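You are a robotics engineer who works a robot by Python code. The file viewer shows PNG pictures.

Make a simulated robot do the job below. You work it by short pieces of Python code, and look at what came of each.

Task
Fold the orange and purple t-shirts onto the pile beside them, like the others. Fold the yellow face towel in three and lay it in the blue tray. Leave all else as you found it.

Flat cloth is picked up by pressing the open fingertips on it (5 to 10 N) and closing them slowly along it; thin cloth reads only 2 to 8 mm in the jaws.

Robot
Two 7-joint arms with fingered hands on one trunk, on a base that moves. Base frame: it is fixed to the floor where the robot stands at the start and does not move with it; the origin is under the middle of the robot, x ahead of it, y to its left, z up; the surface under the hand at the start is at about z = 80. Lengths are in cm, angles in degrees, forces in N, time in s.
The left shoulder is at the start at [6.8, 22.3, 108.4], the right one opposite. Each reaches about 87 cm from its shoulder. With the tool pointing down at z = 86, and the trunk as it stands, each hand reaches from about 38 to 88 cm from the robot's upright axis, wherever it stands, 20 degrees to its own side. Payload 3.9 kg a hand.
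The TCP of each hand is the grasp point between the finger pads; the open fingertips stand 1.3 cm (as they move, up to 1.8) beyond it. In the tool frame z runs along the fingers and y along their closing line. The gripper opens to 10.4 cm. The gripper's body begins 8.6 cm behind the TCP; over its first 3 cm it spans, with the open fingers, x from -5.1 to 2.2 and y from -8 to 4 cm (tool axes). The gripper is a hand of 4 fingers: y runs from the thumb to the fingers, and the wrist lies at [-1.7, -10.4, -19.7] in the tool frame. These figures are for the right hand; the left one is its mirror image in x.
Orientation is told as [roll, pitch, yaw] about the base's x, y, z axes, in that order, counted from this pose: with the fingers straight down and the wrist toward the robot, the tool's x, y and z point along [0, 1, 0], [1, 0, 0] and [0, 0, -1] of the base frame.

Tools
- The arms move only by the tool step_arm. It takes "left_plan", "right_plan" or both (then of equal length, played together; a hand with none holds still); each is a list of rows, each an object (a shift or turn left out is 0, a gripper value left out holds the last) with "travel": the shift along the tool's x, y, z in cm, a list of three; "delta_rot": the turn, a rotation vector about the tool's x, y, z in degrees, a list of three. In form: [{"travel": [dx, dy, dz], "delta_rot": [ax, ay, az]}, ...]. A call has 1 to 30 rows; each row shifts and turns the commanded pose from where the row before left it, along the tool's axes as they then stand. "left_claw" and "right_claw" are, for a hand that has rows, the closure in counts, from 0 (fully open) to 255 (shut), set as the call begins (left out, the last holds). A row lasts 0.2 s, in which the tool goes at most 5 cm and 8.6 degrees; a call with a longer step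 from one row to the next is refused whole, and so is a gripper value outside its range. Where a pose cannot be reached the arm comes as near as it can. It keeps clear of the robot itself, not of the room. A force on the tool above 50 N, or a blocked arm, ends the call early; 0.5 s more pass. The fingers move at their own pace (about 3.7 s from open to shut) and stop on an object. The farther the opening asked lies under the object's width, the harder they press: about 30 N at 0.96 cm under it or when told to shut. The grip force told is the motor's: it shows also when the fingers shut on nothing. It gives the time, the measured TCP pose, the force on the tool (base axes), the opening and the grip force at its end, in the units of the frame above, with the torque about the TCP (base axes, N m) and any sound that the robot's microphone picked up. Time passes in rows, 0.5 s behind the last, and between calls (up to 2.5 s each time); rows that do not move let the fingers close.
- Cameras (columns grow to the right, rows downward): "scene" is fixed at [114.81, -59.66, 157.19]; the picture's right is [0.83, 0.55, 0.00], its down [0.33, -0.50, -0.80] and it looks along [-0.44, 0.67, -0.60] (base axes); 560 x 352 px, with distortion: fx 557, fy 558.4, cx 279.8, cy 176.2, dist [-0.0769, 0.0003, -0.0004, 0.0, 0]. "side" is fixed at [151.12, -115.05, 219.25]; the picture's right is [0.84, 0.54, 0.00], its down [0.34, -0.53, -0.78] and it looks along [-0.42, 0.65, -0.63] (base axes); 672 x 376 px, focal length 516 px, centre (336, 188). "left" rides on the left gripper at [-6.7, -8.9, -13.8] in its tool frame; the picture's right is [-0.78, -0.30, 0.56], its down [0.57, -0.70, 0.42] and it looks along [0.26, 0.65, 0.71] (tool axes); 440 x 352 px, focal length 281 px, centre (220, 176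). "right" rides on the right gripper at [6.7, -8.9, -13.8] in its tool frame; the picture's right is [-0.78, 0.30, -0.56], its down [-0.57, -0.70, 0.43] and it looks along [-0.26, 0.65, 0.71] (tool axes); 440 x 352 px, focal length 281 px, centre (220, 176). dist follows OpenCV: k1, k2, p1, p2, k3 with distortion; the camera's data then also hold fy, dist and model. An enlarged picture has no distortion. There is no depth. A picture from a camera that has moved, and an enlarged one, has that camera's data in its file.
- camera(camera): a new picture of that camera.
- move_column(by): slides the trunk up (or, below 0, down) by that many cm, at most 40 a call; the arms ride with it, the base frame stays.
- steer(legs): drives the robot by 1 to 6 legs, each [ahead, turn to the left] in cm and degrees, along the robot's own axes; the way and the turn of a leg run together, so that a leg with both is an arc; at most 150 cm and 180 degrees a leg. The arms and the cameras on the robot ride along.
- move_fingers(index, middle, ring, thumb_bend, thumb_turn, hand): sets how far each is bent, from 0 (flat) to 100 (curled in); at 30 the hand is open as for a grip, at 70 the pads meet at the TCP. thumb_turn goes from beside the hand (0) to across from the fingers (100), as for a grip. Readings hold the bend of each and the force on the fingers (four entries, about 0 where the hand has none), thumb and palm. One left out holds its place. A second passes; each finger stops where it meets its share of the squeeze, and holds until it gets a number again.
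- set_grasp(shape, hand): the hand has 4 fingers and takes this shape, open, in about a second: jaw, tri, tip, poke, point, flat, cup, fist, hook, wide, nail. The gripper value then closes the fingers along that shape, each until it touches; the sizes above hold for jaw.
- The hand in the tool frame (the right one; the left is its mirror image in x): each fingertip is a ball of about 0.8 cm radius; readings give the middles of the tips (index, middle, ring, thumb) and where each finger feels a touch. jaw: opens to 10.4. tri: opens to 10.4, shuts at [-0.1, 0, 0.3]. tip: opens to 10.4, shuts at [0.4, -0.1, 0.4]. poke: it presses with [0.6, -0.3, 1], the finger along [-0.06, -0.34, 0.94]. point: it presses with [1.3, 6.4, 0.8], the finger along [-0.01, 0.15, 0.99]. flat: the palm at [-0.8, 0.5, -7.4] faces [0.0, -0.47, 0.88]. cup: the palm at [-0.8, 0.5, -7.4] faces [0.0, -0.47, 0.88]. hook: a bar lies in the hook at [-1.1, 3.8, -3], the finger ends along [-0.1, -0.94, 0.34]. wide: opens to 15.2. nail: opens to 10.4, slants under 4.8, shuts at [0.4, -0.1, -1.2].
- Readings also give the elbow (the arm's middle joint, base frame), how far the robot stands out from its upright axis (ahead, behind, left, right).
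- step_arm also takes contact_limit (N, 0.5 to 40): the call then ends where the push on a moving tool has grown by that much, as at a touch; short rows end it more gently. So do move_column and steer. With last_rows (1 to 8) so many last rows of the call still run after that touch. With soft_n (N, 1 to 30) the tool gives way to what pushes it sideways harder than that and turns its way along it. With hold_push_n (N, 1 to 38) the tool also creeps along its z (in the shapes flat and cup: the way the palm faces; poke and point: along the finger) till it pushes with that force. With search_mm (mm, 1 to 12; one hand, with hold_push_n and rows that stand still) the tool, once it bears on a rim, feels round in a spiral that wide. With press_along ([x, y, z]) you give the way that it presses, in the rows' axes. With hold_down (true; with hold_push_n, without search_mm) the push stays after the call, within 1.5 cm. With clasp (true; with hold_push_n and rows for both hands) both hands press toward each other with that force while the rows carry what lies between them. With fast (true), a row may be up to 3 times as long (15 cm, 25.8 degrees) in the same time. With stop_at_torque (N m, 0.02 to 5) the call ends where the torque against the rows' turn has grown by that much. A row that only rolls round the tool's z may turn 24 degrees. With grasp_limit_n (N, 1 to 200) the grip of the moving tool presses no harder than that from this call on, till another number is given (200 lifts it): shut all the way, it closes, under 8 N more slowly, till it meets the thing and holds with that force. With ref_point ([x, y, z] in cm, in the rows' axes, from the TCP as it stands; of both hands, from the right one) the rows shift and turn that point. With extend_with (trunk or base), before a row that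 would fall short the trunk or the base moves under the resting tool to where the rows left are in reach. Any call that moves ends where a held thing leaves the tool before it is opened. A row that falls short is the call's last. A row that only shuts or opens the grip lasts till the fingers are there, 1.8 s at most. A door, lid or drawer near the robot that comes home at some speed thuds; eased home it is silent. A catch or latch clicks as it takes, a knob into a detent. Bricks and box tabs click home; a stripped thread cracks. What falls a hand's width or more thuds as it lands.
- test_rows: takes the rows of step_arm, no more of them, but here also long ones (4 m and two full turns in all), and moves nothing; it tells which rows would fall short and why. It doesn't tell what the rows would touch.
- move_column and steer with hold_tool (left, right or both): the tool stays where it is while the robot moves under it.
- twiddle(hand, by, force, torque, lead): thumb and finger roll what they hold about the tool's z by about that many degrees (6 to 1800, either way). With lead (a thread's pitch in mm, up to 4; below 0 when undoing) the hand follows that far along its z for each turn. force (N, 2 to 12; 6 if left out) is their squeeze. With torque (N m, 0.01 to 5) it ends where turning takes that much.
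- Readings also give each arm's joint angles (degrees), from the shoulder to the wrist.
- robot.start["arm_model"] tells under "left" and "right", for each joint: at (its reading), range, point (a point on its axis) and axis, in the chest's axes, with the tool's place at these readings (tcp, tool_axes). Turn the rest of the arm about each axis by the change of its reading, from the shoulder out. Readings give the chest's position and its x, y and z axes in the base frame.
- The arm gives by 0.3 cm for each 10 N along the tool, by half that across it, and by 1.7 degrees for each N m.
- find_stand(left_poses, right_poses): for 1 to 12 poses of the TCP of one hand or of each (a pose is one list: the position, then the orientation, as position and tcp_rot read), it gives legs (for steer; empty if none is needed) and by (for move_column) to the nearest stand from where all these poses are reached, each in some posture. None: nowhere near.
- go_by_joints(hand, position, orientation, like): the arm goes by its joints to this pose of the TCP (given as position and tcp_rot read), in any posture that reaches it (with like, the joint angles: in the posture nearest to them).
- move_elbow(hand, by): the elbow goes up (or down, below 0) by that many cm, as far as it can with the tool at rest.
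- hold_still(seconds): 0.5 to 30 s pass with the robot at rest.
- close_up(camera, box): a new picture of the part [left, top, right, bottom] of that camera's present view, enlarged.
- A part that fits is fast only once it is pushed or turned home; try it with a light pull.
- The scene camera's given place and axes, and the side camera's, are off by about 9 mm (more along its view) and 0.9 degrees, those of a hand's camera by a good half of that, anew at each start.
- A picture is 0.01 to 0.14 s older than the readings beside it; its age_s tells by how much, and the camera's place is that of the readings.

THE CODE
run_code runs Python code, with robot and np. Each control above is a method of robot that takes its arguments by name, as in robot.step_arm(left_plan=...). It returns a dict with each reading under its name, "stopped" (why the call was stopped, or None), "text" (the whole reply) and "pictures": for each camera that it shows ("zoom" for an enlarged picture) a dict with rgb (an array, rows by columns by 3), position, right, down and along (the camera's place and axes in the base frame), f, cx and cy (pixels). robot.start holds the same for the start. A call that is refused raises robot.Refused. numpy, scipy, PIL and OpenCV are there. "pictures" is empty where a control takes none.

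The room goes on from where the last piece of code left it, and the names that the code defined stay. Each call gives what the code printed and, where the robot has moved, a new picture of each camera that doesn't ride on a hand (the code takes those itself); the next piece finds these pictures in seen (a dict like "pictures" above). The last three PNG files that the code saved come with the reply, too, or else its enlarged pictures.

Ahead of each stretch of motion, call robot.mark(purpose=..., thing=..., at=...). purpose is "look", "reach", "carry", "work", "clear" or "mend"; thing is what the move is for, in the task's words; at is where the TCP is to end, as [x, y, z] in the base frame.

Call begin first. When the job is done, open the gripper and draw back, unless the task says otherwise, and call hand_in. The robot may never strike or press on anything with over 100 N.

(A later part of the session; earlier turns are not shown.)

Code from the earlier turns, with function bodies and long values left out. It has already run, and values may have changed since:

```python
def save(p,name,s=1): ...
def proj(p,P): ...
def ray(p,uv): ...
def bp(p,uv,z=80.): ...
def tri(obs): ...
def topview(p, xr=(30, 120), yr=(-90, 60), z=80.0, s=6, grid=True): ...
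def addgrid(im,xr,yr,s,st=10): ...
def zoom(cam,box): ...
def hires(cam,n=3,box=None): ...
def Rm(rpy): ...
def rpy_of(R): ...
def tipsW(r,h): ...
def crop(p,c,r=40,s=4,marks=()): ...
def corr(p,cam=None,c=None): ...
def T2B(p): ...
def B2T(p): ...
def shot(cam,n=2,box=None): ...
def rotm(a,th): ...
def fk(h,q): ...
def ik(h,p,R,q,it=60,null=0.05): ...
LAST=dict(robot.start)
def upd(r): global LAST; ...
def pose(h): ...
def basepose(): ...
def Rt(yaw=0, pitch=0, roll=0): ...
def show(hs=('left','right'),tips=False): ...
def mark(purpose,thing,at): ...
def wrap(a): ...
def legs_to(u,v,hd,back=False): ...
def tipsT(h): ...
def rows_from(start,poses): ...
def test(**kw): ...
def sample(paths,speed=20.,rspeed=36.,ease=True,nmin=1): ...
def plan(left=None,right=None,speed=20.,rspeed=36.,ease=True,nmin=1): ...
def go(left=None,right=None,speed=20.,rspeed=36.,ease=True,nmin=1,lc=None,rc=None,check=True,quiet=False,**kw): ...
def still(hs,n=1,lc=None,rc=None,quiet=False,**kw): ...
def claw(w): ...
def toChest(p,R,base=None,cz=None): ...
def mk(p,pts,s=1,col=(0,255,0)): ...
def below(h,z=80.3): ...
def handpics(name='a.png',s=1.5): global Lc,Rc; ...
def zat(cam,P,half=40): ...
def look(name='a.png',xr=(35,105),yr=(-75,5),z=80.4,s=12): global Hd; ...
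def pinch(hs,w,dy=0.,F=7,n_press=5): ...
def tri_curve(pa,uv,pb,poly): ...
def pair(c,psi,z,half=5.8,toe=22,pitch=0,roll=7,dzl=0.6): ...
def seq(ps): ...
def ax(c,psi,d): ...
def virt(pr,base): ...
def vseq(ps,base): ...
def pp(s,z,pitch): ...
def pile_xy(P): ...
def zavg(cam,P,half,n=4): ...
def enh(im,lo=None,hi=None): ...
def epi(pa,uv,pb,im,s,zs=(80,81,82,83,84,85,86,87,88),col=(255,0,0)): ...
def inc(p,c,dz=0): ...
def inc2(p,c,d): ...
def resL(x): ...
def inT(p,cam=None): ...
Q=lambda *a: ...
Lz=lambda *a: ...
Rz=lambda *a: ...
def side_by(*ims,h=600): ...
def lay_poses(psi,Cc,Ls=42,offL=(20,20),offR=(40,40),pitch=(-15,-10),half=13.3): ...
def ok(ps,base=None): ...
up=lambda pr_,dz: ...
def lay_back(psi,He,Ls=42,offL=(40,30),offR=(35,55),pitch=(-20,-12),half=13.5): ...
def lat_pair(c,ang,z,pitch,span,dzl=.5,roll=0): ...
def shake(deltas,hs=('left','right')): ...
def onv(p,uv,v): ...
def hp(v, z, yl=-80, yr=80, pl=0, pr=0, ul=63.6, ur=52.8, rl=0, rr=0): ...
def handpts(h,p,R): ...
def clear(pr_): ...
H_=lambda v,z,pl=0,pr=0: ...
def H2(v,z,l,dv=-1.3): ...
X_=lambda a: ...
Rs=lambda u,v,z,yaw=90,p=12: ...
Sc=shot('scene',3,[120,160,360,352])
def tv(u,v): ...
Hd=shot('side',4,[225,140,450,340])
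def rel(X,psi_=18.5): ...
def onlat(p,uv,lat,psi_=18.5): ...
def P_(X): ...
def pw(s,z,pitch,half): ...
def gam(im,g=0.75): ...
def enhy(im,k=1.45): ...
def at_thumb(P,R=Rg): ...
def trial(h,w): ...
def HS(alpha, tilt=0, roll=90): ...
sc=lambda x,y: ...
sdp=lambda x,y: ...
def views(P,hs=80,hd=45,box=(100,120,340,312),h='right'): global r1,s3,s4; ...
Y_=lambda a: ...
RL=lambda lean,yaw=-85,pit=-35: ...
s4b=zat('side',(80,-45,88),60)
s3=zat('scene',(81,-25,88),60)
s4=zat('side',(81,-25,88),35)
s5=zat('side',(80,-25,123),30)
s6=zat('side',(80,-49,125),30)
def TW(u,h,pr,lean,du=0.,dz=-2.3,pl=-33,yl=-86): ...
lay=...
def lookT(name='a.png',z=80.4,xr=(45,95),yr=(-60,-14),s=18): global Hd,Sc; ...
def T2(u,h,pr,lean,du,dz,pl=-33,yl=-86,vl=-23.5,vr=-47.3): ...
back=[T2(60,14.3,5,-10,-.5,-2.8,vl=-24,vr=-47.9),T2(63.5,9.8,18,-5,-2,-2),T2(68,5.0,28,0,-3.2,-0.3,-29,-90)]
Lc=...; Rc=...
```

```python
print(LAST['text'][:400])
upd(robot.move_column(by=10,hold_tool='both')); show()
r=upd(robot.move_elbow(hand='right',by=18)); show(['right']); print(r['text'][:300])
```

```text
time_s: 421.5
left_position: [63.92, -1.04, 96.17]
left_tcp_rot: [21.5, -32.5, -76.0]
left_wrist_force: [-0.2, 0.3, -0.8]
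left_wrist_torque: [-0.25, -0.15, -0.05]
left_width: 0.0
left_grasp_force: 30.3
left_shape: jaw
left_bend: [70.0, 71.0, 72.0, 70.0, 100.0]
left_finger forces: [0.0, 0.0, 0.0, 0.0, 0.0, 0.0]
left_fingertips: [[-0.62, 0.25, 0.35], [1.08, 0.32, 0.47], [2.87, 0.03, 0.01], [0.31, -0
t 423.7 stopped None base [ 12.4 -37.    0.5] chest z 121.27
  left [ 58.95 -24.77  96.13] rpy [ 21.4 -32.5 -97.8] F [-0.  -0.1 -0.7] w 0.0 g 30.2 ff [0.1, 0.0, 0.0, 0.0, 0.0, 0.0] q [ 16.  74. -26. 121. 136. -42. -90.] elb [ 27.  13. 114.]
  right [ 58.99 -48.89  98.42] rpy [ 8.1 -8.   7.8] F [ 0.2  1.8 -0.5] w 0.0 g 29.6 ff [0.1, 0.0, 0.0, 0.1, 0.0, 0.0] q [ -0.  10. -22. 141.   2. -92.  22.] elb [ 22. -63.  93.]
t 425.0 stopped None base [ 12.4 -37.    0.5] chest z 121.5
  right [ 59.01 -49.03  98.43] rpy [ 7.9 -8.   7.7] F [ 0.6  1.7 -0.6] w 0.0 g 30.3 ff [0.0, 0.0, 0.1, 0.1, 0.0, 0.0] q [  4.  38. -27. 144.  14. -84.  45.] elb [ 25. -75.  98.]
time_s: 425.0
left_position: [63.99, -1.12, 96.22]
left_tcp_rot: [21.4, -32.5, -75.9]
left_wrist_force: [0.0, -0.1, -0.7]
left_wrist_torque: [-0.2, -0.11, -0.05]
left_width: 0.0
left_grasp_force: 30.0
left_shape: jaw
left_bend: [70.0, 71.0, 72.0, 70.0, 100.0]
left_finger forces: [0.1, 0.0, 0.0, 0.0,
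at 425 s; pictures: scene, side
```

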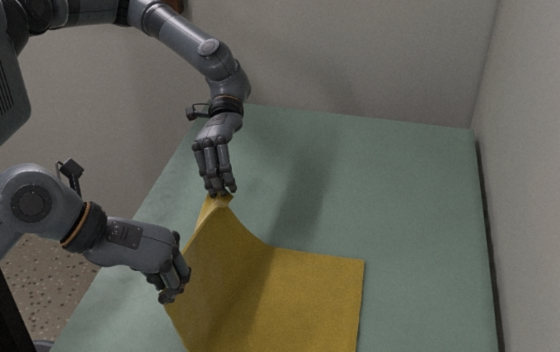

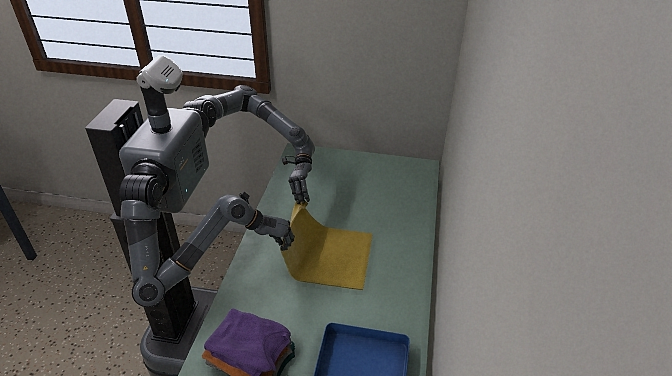

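```python
print(ok(back+[T2(69.5,2.6,30,0,-3.5,0.6,-28,-90)]))
go(**seq(back),speed=10)
lookT()
Lc=shot('left',2); Rc=shot('right',2); save(np.hstack([enhy(Lc['rgb'],1.1),enhy(Rc['rgb'],1.1)]),'c.png',1)
save(enhy(zavg('side',(68,-36,83),58,3)['rgb']),'b.png',1.6)
```

```text
OK
t 428.1 stopped None base [ 12.4 -37.    0.5] chest z 121.5
  left [ 64.76 -23.36  84.74] rpy [  0.2 -28.6 -89.7] F [0.1 0.5 0.5] w 0.0 g 29.7 ff [0.1, 0.0, 0.1, 0.0, 0.1, 0.0] q [ 32.  54. -42.  87. 128. -60. -84.] elb [ 35.   7. 108.]
  right [ 67.89 -47.11  85.03] rpy [ 8.2 28.   6.3] F [0.3 2.1 0.8] w 0.0 g 29.7 ff [0.0, 0.0, 0.0, 0.0, 0.0, 0.0] q [ 31.  25. -32.  94.  39. -94.  40.] elb [ 38. -68. 100.]
at 429 s; pictures: scene, side, a.png, c.png, b.png
```

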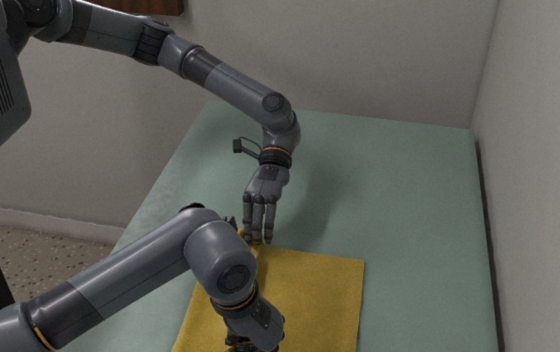

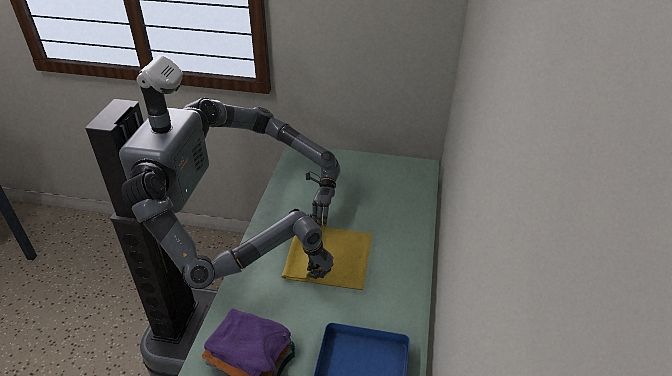

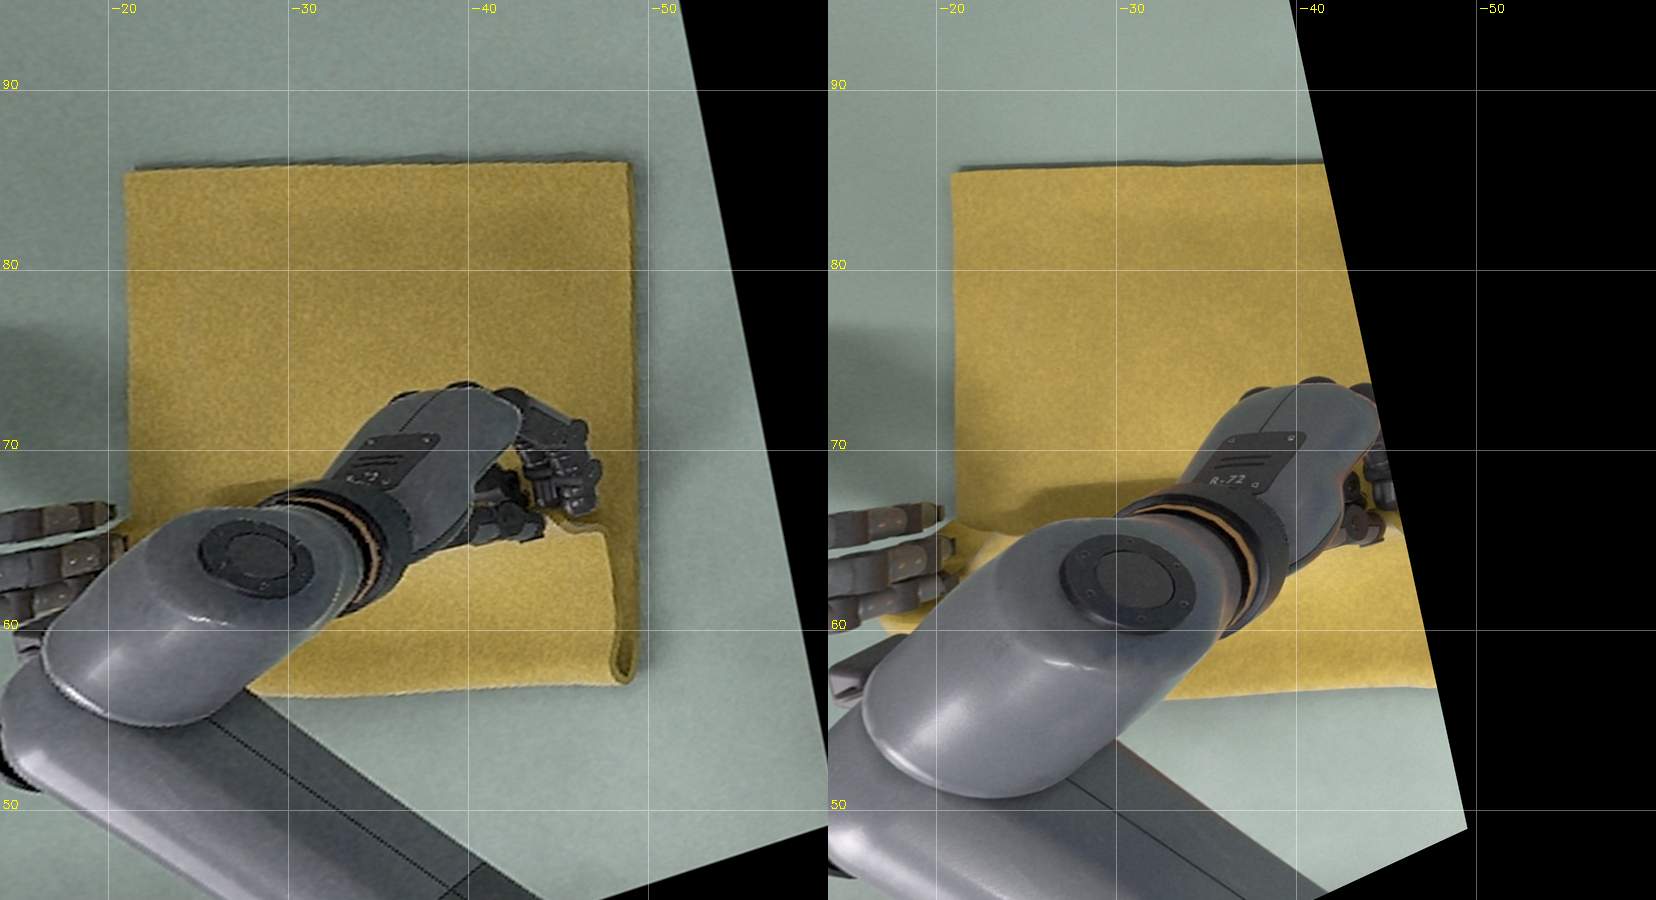

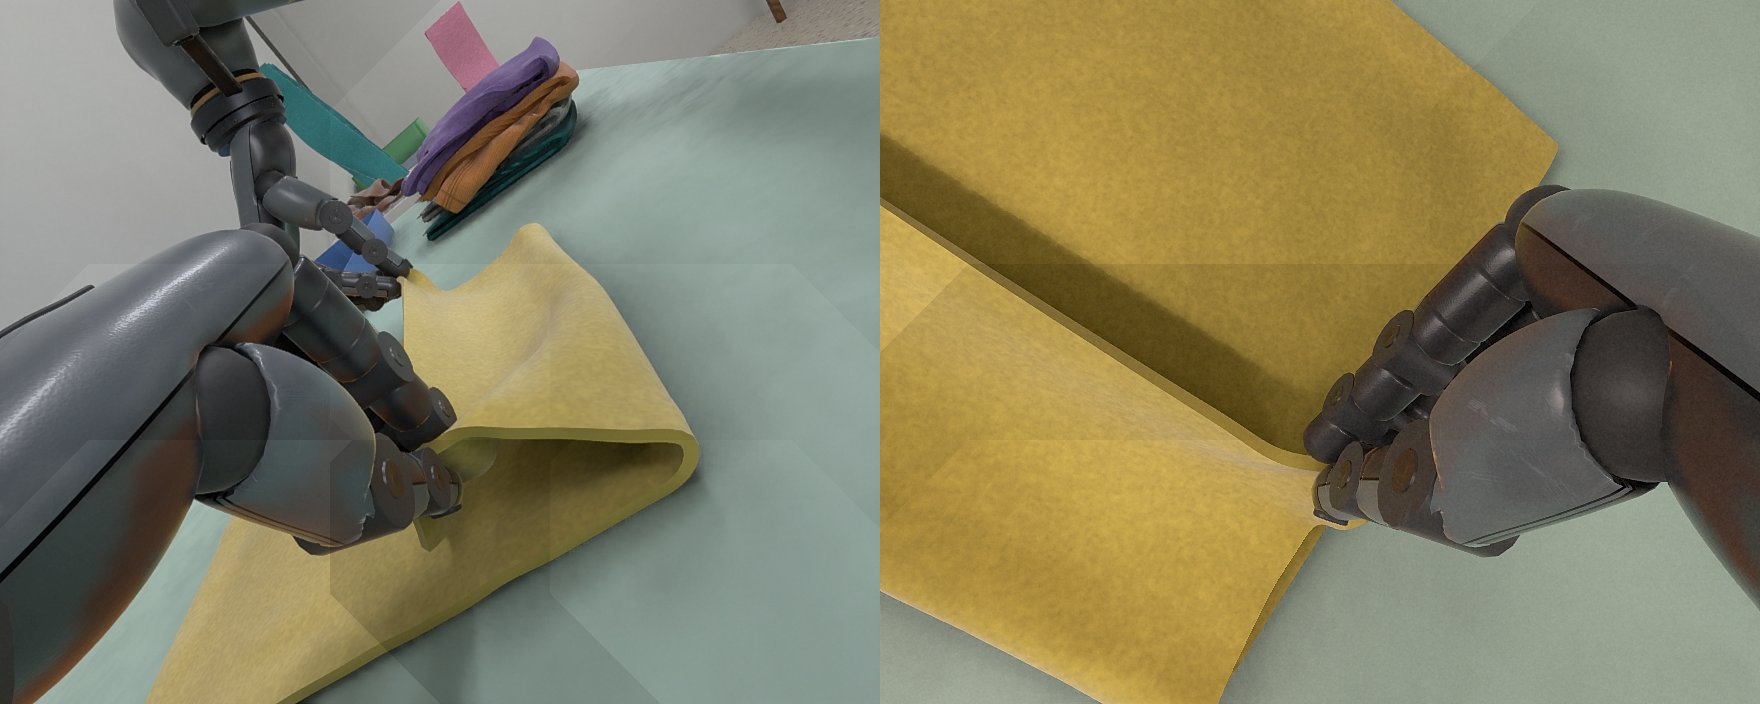

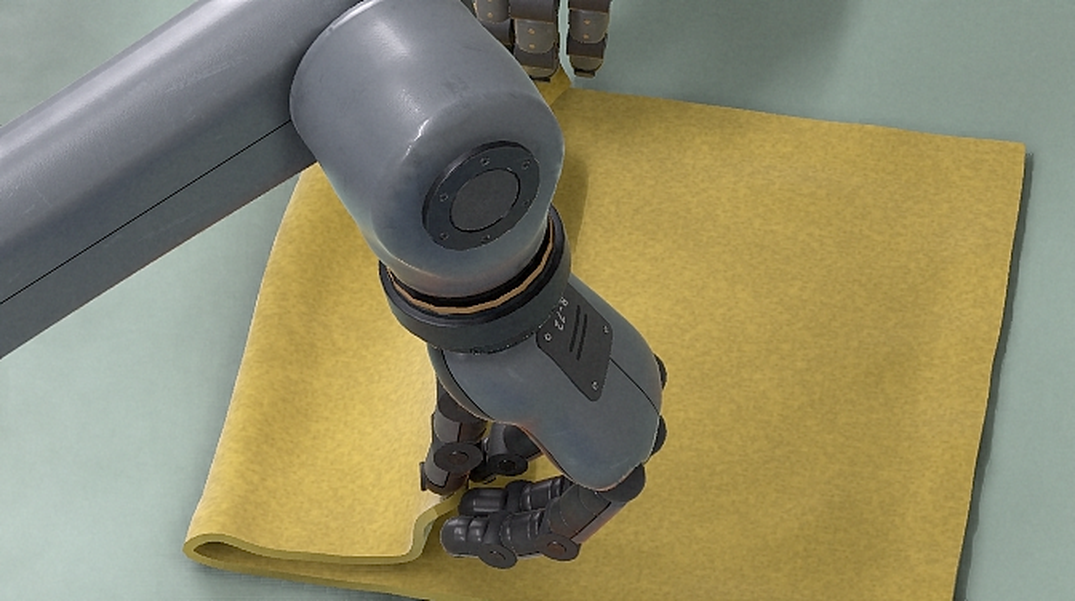

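```python
z1=zavg('side',(63,-48,82),24,4); save(enhy(z1['rgb']),'a.png',1.6)
le=[(150,790),(290,700),(400,645),(520,583),(620,532),(672,497),(688,470),(688,447),(672,436),(600,435),(520,433),(460,433),(440,445)]
for v in (-21.2,): 
    P=np.array([onv(Lc,np.array(uv,float),v) for uv in le]); print(np.round(P,1)); print(np.round(np.cumsum(np.linalg.norm(np.diff(P,axis=0),axis=1)),1))
z2=zavg('scene',(66,-22,82),30,4); l=inT(zoom('left',[190,200,370,344]),'left')
save(side_by(enhy(z2['rgb']),enhy(l['rgb'],1.15),h=560),'b.png')
```

```text
[[ 81.5 -21.2  81.3]
 [ 73.5 -21.2  81.6]
 [ 68.7 -21.2  81.3]
 [ 64.1 -21.2  81. ]
 [ 60.7 -21.2  80.8]
 [ 58.9 -21.2  81. ]
 [ 58.1 -21.2  81.5]
 [ 57.7 -21.2  82.2]
 [ 57.9 -21.2  82.8]
 [ 59.3 -21.2  84. ]
 [ 60.9 -21.2  85.4]
 [ 62.1 -21.2  86.4]
 [ 62.8 -21.2  86.5]]
[ 8.1 12.8 17.5 20.9 22.7 23.7 24.4 25.  26.9 29.1 30.6 31.3]
at 429 s; pictures: a.png, b.png
```

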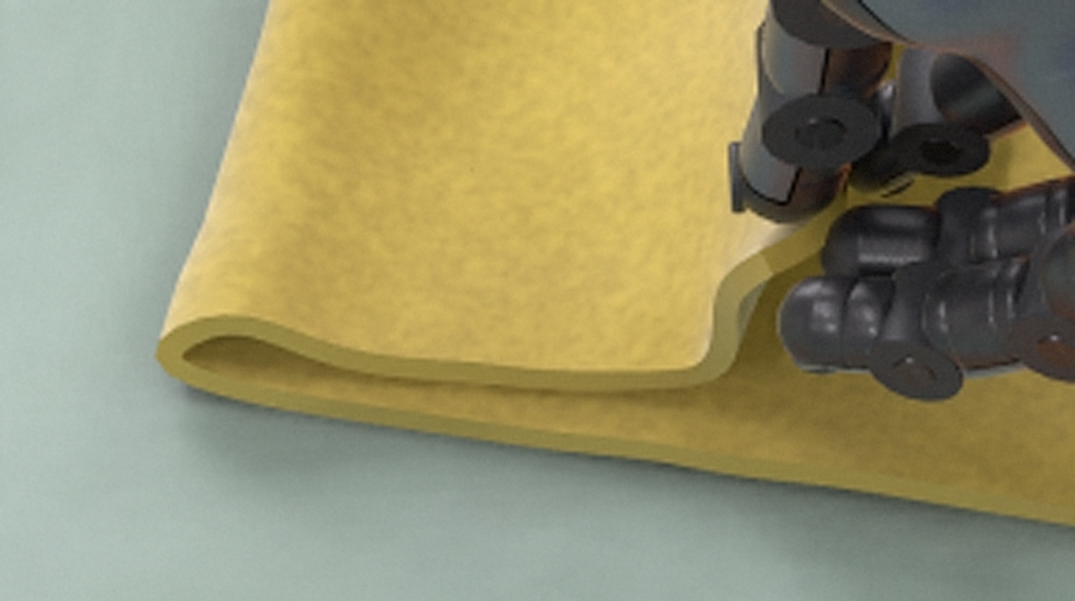

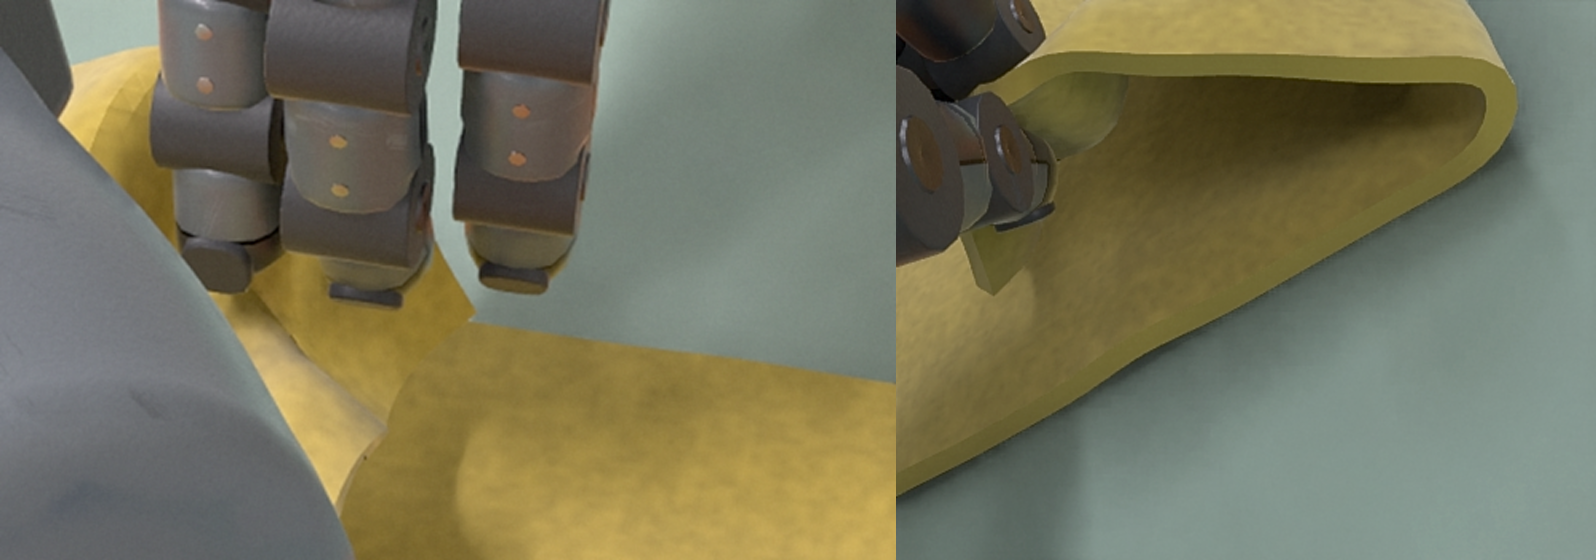

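```python
e1=((np.array([66.0,-23.2,83.3]),Rt(-90,-26)),(np.array([69.0,-47.0,83.2]),Rt(6,28,6)))
e2=((np.array([66.2,-22.3,83.5]),Rt(-90,-24)),(np.array([70.0,-47.0,83.3]),Rt(6,27,6)))
e3=((np.array([66.8,-18.3,84.0]),Rt(-88,-22)),(np.array([73.0,-47.2,84.2]),Rt(6,22,6)))
e4=((np.array([73,-17.5,88.0]),Rt(-55,-12)),(np.array([78.0,-47.2,87.0]),Rt(7,10,6)))
hv=((np.array([82,-22.5,86.6]),Rt(-8,0,-5)),(np.array([82.5,-46.8,86.0]),Rt(8,0,5)))
print(ok([e1,e2,e3,e4,hv]))
go(**seq([e1]),speed=6,quiet=True)
mark('clear','yellow face towel: let go of the first third',e3[1][0])
go(**seq([e2]),nmin=5,lc=claw(1.9),rc=claw(1.9),quiet=True)
go(**seq([e3]),speed=8,quiet=True)
mark('reach','yellow face towel: far corners',hv[1][0])
go(**seq([e4,hv]),speed=16,rspeed=40,lc=claw(3),rc=claw(3))
lookT()
Lc=shot('left',2); Rc=shot('right',2); save(np.hstack([enhy(Lc['rgb'],1.1),enhy(Rc['rgb'],1.1)]),'c.png',1)
save(enhy(zavg('side',(68,-36,83),58,3)['rgb']),'b.png',1.6)
```

```text
OK
t 435.3 stopped None base [ 12.4 -37.    0.5] chest z 121.58
  left [ 81.99 -22.61  86.6 ] rpy [-5.   0.1 -8.1] F [-0.   0.2  0.2] w 2.9 g 0.1 ff [0.0, 0.1, 0.1, 0.0, 0.1, 0.1] q [ 52.  45. -64.  83.  44. -49.  51.] elb [ 43.   1. 111.]
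  right [ 82.44 -46.93  85.94] rpy [5.1 0.2 7.8] F [0.2 0.1 0.4] w 2.83 g 0.1 ff [0.0, 0.0, 0.0, 0.1, 0.0, 0.0] q [ 39.  24. -36.  78.  26. -62.  35.] elb [ 41. -66. 102.]
at 435 s; pictures: scene, side, a.png, c.png, b.png
```

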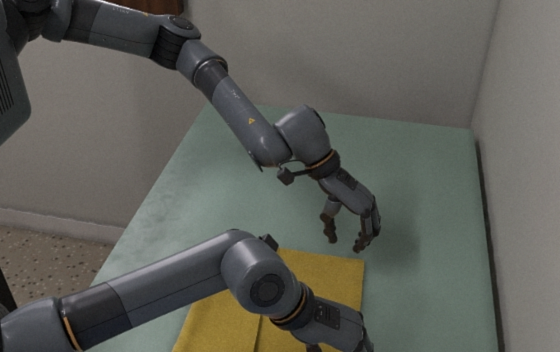

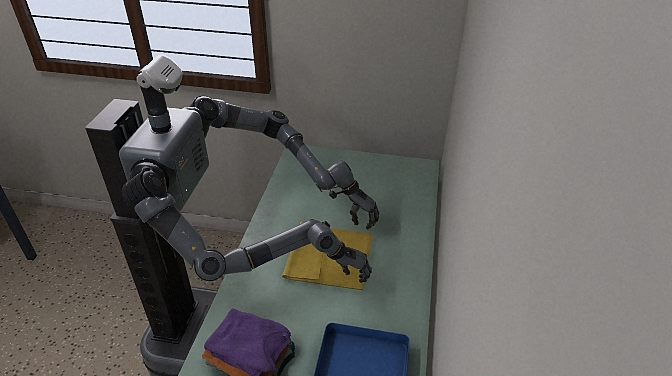

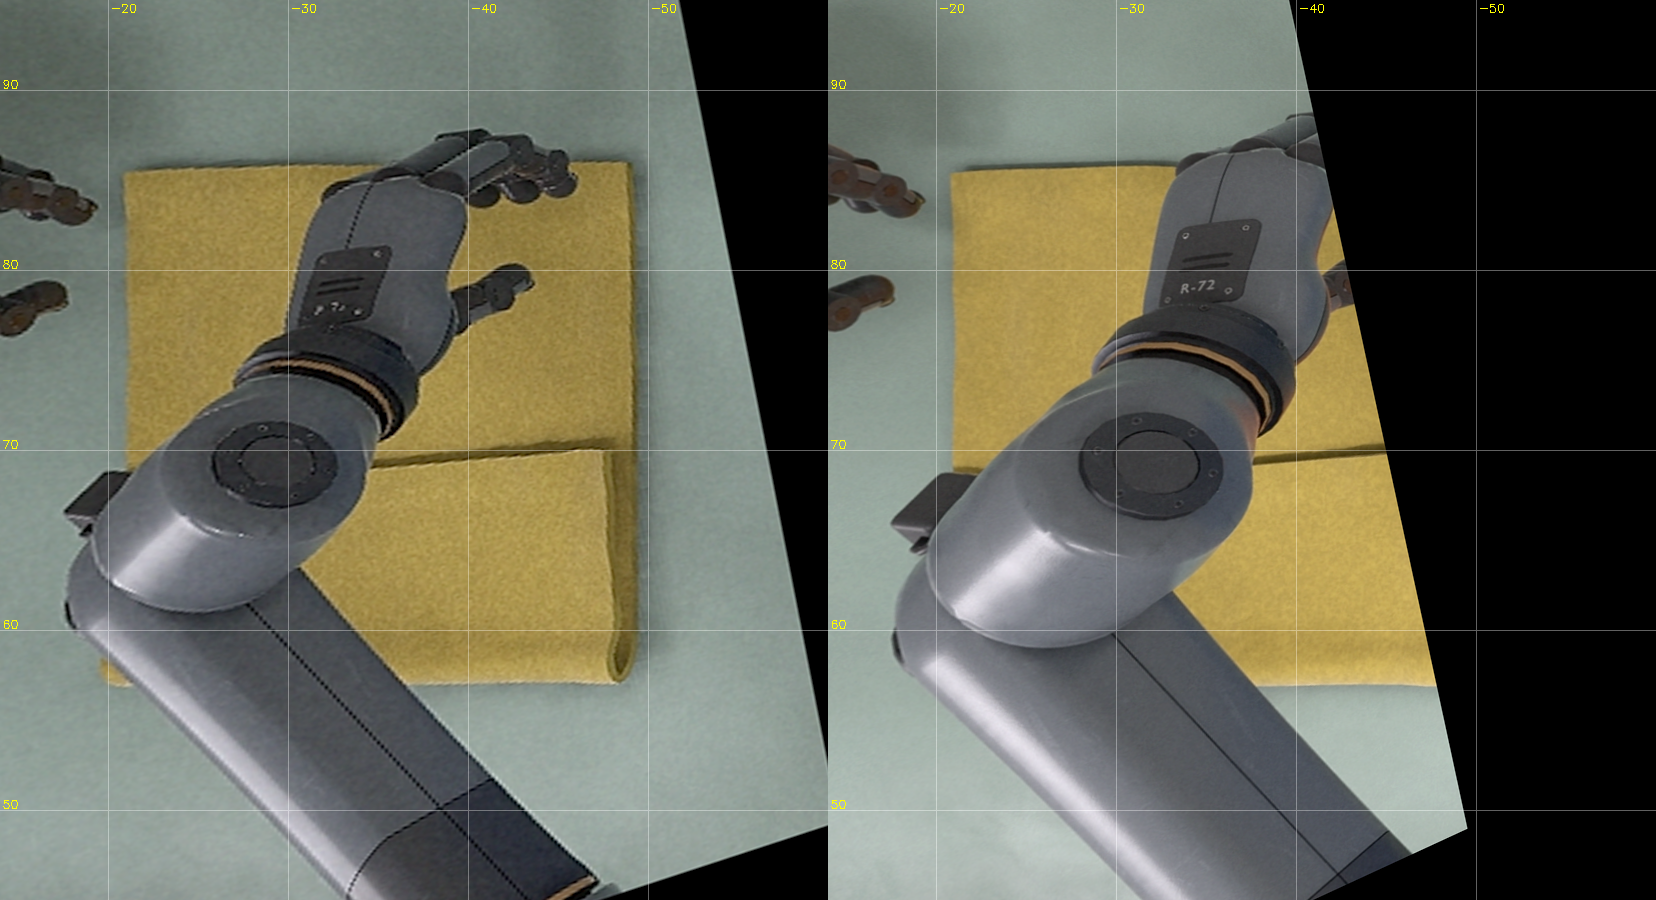

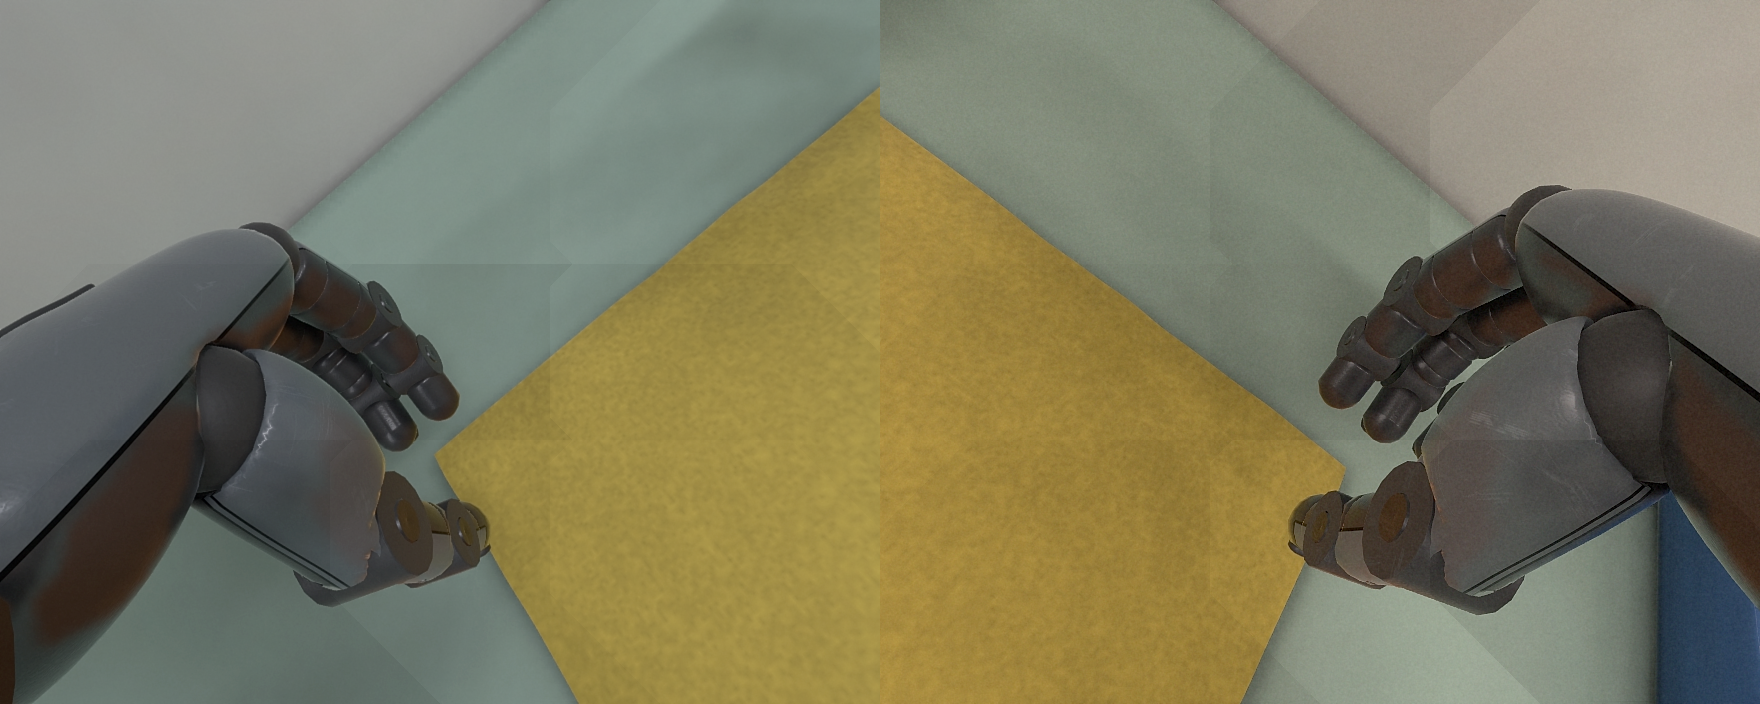

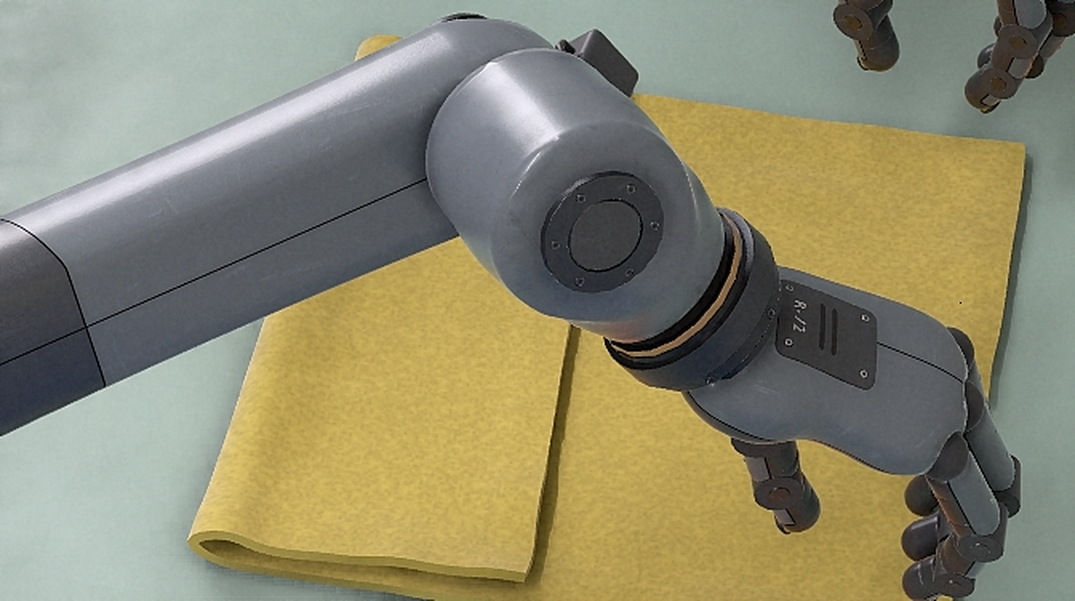

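```python
cD=bp(Lc,np.array([436,456.]),81.0); cB=bp(Rc,np.array([465,467.]),80.5); print(np.round(cD,1),np.round(cB,1),np.round(bp(Lc,np.array([436,456.]),80.5),1))
uL=85.4; uR=86.0
gL=(np.array([uL-2.55,-23.6,82.1]),Rt(-5,0,-5)); gR=(np.array([uR-2.55,-46.7,81.5]),Rt(7,0,5))
go(left=[gL],right=[gR],speed=8,quiet=True)
print(np.round(tipsT('left'),1),np.round(tipsT('right'),1))
pinch(('left','right'),3.0,dy=-1.4,F=7)
pl,pr=pose('left')[0],pose('right')[0]
mark('work','yellow face towel: fold the second third',(60.5,-46.8,84))
def F2(du,h,pit): return (np.array([pl[0]+du,pl[1],80.6+h]),Rt(-5,pit,-5)),(np.array([pr[0]+du,pr[1],80+h]),Rt(7,pit,5))
go(**seq([F2(-0.4,4.5,4),F2(-3,8.6,2),F2(-8,11.8,-6)]),speed=12)
lookT()
Lc=shot('left',2); Rc=shot('right',2); save(np.hstack([enhy(Lc['rgb'],1.1),enhy(Rc['rgb'],1.1)]),'c.png',1)
save(enhy(zavg('side',(68,-36,85),58,3)['rgb']),'b.png',1.6)
```

```text
[ 85.6 -21.6  81. ] [ 85.8 -48.8  80.5] [ 85.9 -21.5  80.5]
[[ 85.  -24.7  81.9]
 [ 85.1 -22.8  81.6]
 [ 85.4 -20.7  81.9]
 [ 80.5 -23.4  81.9]] [[ 85.7 -45.5  81.2]
 [ 85.9 -47.5  81.1]
 [ 86.1 -49.5  81.2]
 [ 81.1 -47.   81.3]]
left pressed [ 82.86 -23.58  82.01] [1.6 0.2 7. ]
right pressed [ 83.5  -46.63  81.21] [0.4 0.1 5.7]
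t 440.0 stopped None base [ 12.4 -37.    0.5] chest z 121.6
  left [ 81.57 -23.6   81.99] rpy [-5.1 -0.9 -5.2] F [ 2.9 -0.7  8.6] w 0.54 g 29.5 ff [0.0, 0.1, 0.0, 0.1, 0.0, 0.1] q [ 49.  39. -65.  78.  35. -46.  57.] elb [ 42.  -1. 108.]
     tips [[-0.79, 1.14, 0.38], [1.06, 1.0, 0.31], [3.0, 0.54, -0.02], [-0.12, -0.49, 0.02]] [68.0, 70.0, 71.0, 69.0, 100.0]
  right [ 82.17 -46.61  81.3 ] rpy [ 5.1 -0.5  7. ] F [1.7 1.4 8.2] w 0.0 g 30.1 ff [0.0, 0.2, 0.1, 0.1, 0.1, 0.0] q [ 37.  21. -37.  72.  22. -56.  36.] elb [ 40. -65. 101.]
     tips [[0.72, 0.74, 0.47], [-1.07, 0.69, 0.48], [-2.91, 0.05, 0.12], [-0.14, -0.82, 0.42]] [67.0, 70.0, 71.0, 70.0, 100.0]
t 442.0 stopped None base [ 12.4 -37.    0.5] chest z 121.54
  left [ 73.64 -23.58  91.87] rpy [-4.8 -5.1 -5. ] F [ 0.1 -1.2 -0.3] w 0.1 g 30.1 ff [0.1, 0.0, 0.0, 0.1, 0.0, 0.0] q [ 43.  56. -59. 112.  29. -59.  67.] elb [ 38.   6. 111.]
  right [ 74.21 -46.72  91.28] rpy [ 4.6 -5.7  6.7] F [ 0.4  1.6 -0.1] w 0.0 g 29.7 ff [0.0, 0.1, 0.0, 0.1, 0.0, 0.0] q [ 25.  29. -33. 107.  15. -72.  42.] elb [ 35. -70.  99.]
at 442 s; pictures: scene, side, a.png, c.png, b.png
```

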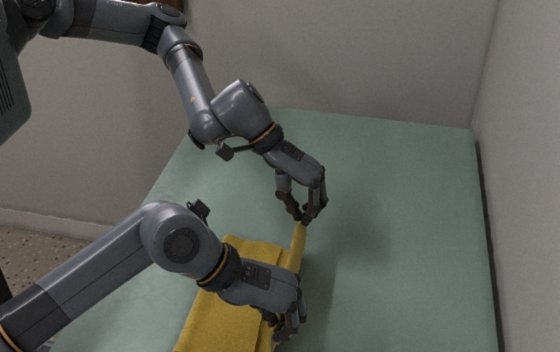

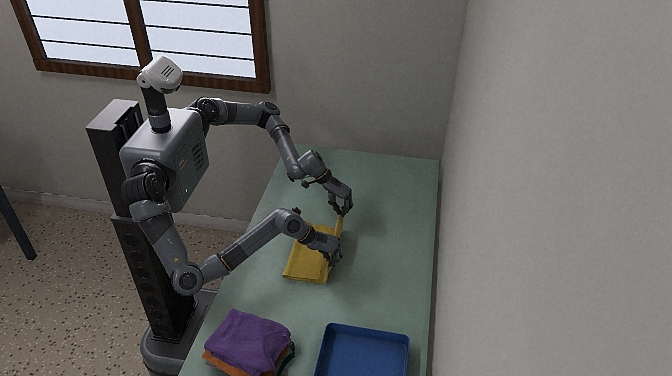

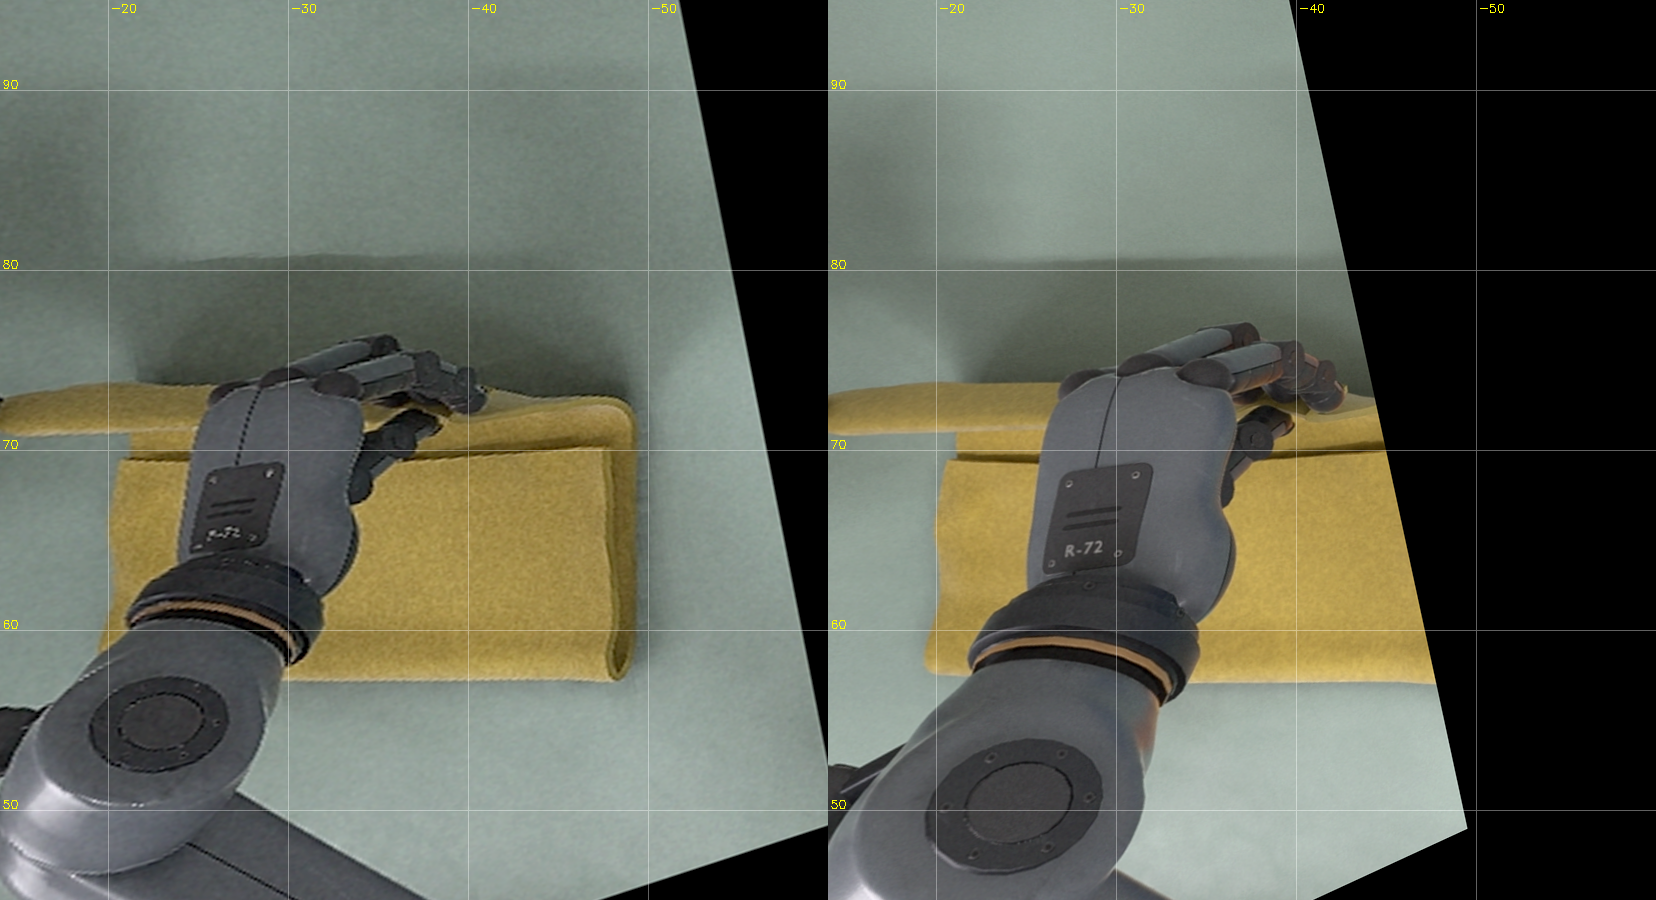

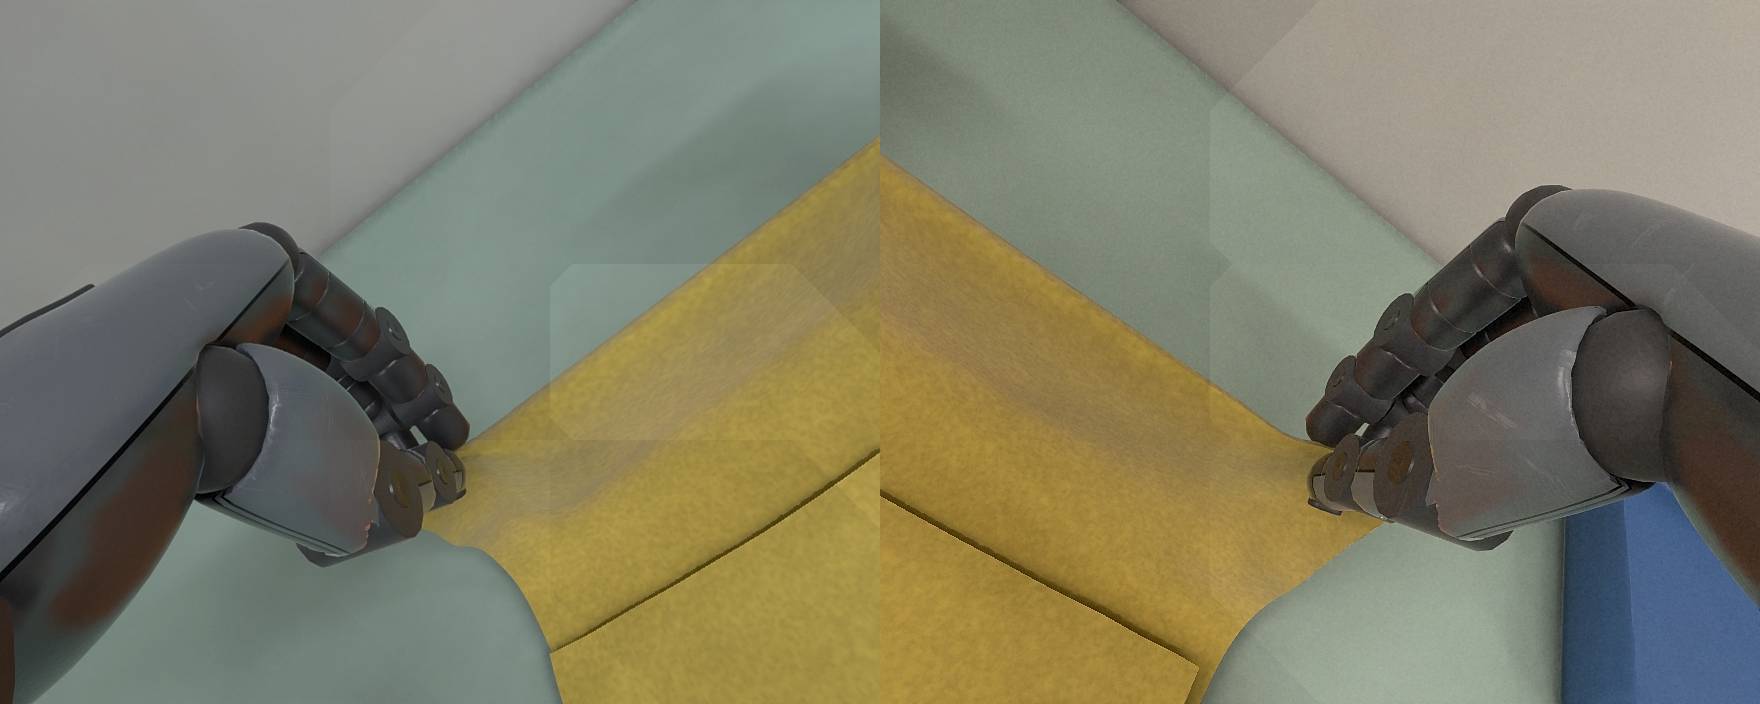

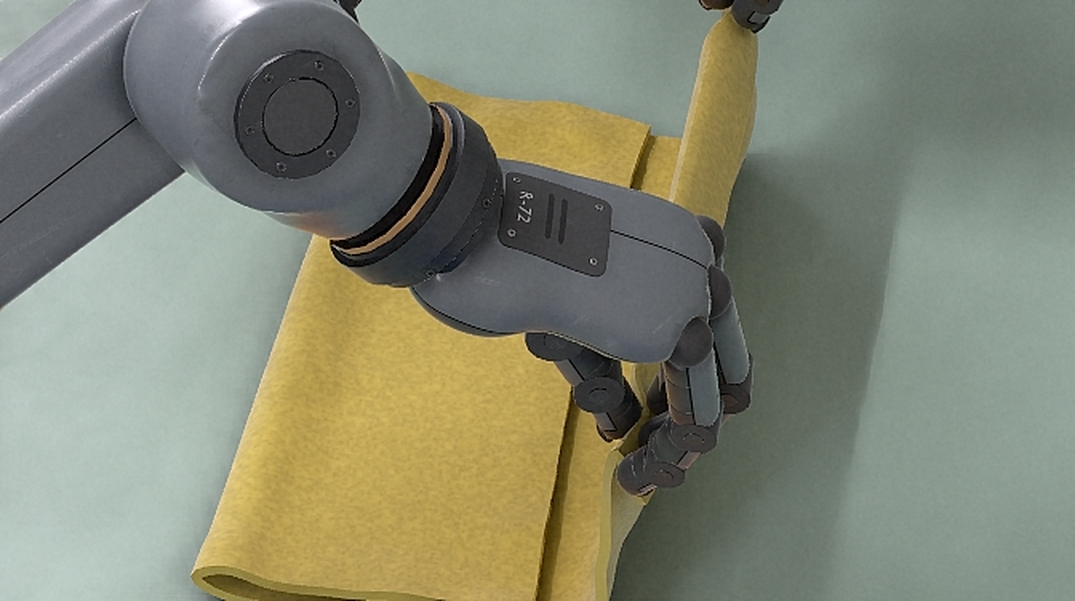

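```python
def F3(u,h,pit,dv=0.3): return (np.array([u-0.3,pl[1]+dv-0.1,80.6+h]),Rt(-5,pit,-5)),(np.array([u,pr[1]+dv+0.1,80+h]),Rt(7,pit,5))
fp=[F3(68.5,11.2,-14),F3(63.8,8,-22),F3(61.3,4.0,-27)]
print(ok(fp+[F3(56,3.6,-5)]))
go(**seq(fp),speed=11)
lookT(z=81.2,xr=(45,85))
Lc=shot('left',2); Rc=shot('right',2); save(np.hstack([enhy(Lc['rgb'],1.1),enhy(Rc['rgb'],1.1)]),'c.png',1)
save(enhy(zavg('side',(64,-37,83),52,3)['rgb']),'b.png',1.6)
```

```text
OK
t 444.3 stopped None base [ 12.4 -37.    0.5] chest z 121.51
  left [ 60.9  -23.45  84.6 ] rpy [ -5.  -27.   -4.9] F [-0.3  0.  -1.6] w 0.0 g 29.7 ff [0.0, 0.0, 0.0, 0.1, 0.0, 0.0] q [  8.  59. -60. 120. -36. -49.  98.] elb [ 24.   9. 105.]
  right [ 61.21 -46.19  84.1 ] rpy [  5.2 -26.8   7. ] F [ 0.2 -0.1 -0.8] w 0.0 g 30.1 ff [0.1, 0.0, 0.0, 0.0, 0.0, 0.0] q [-13.  28. -38. 118. -33. -39.  58.] elb [ 15. -71.  95.]
at 444 s; pictures: scene, side, a.png, c.png, b.png
```

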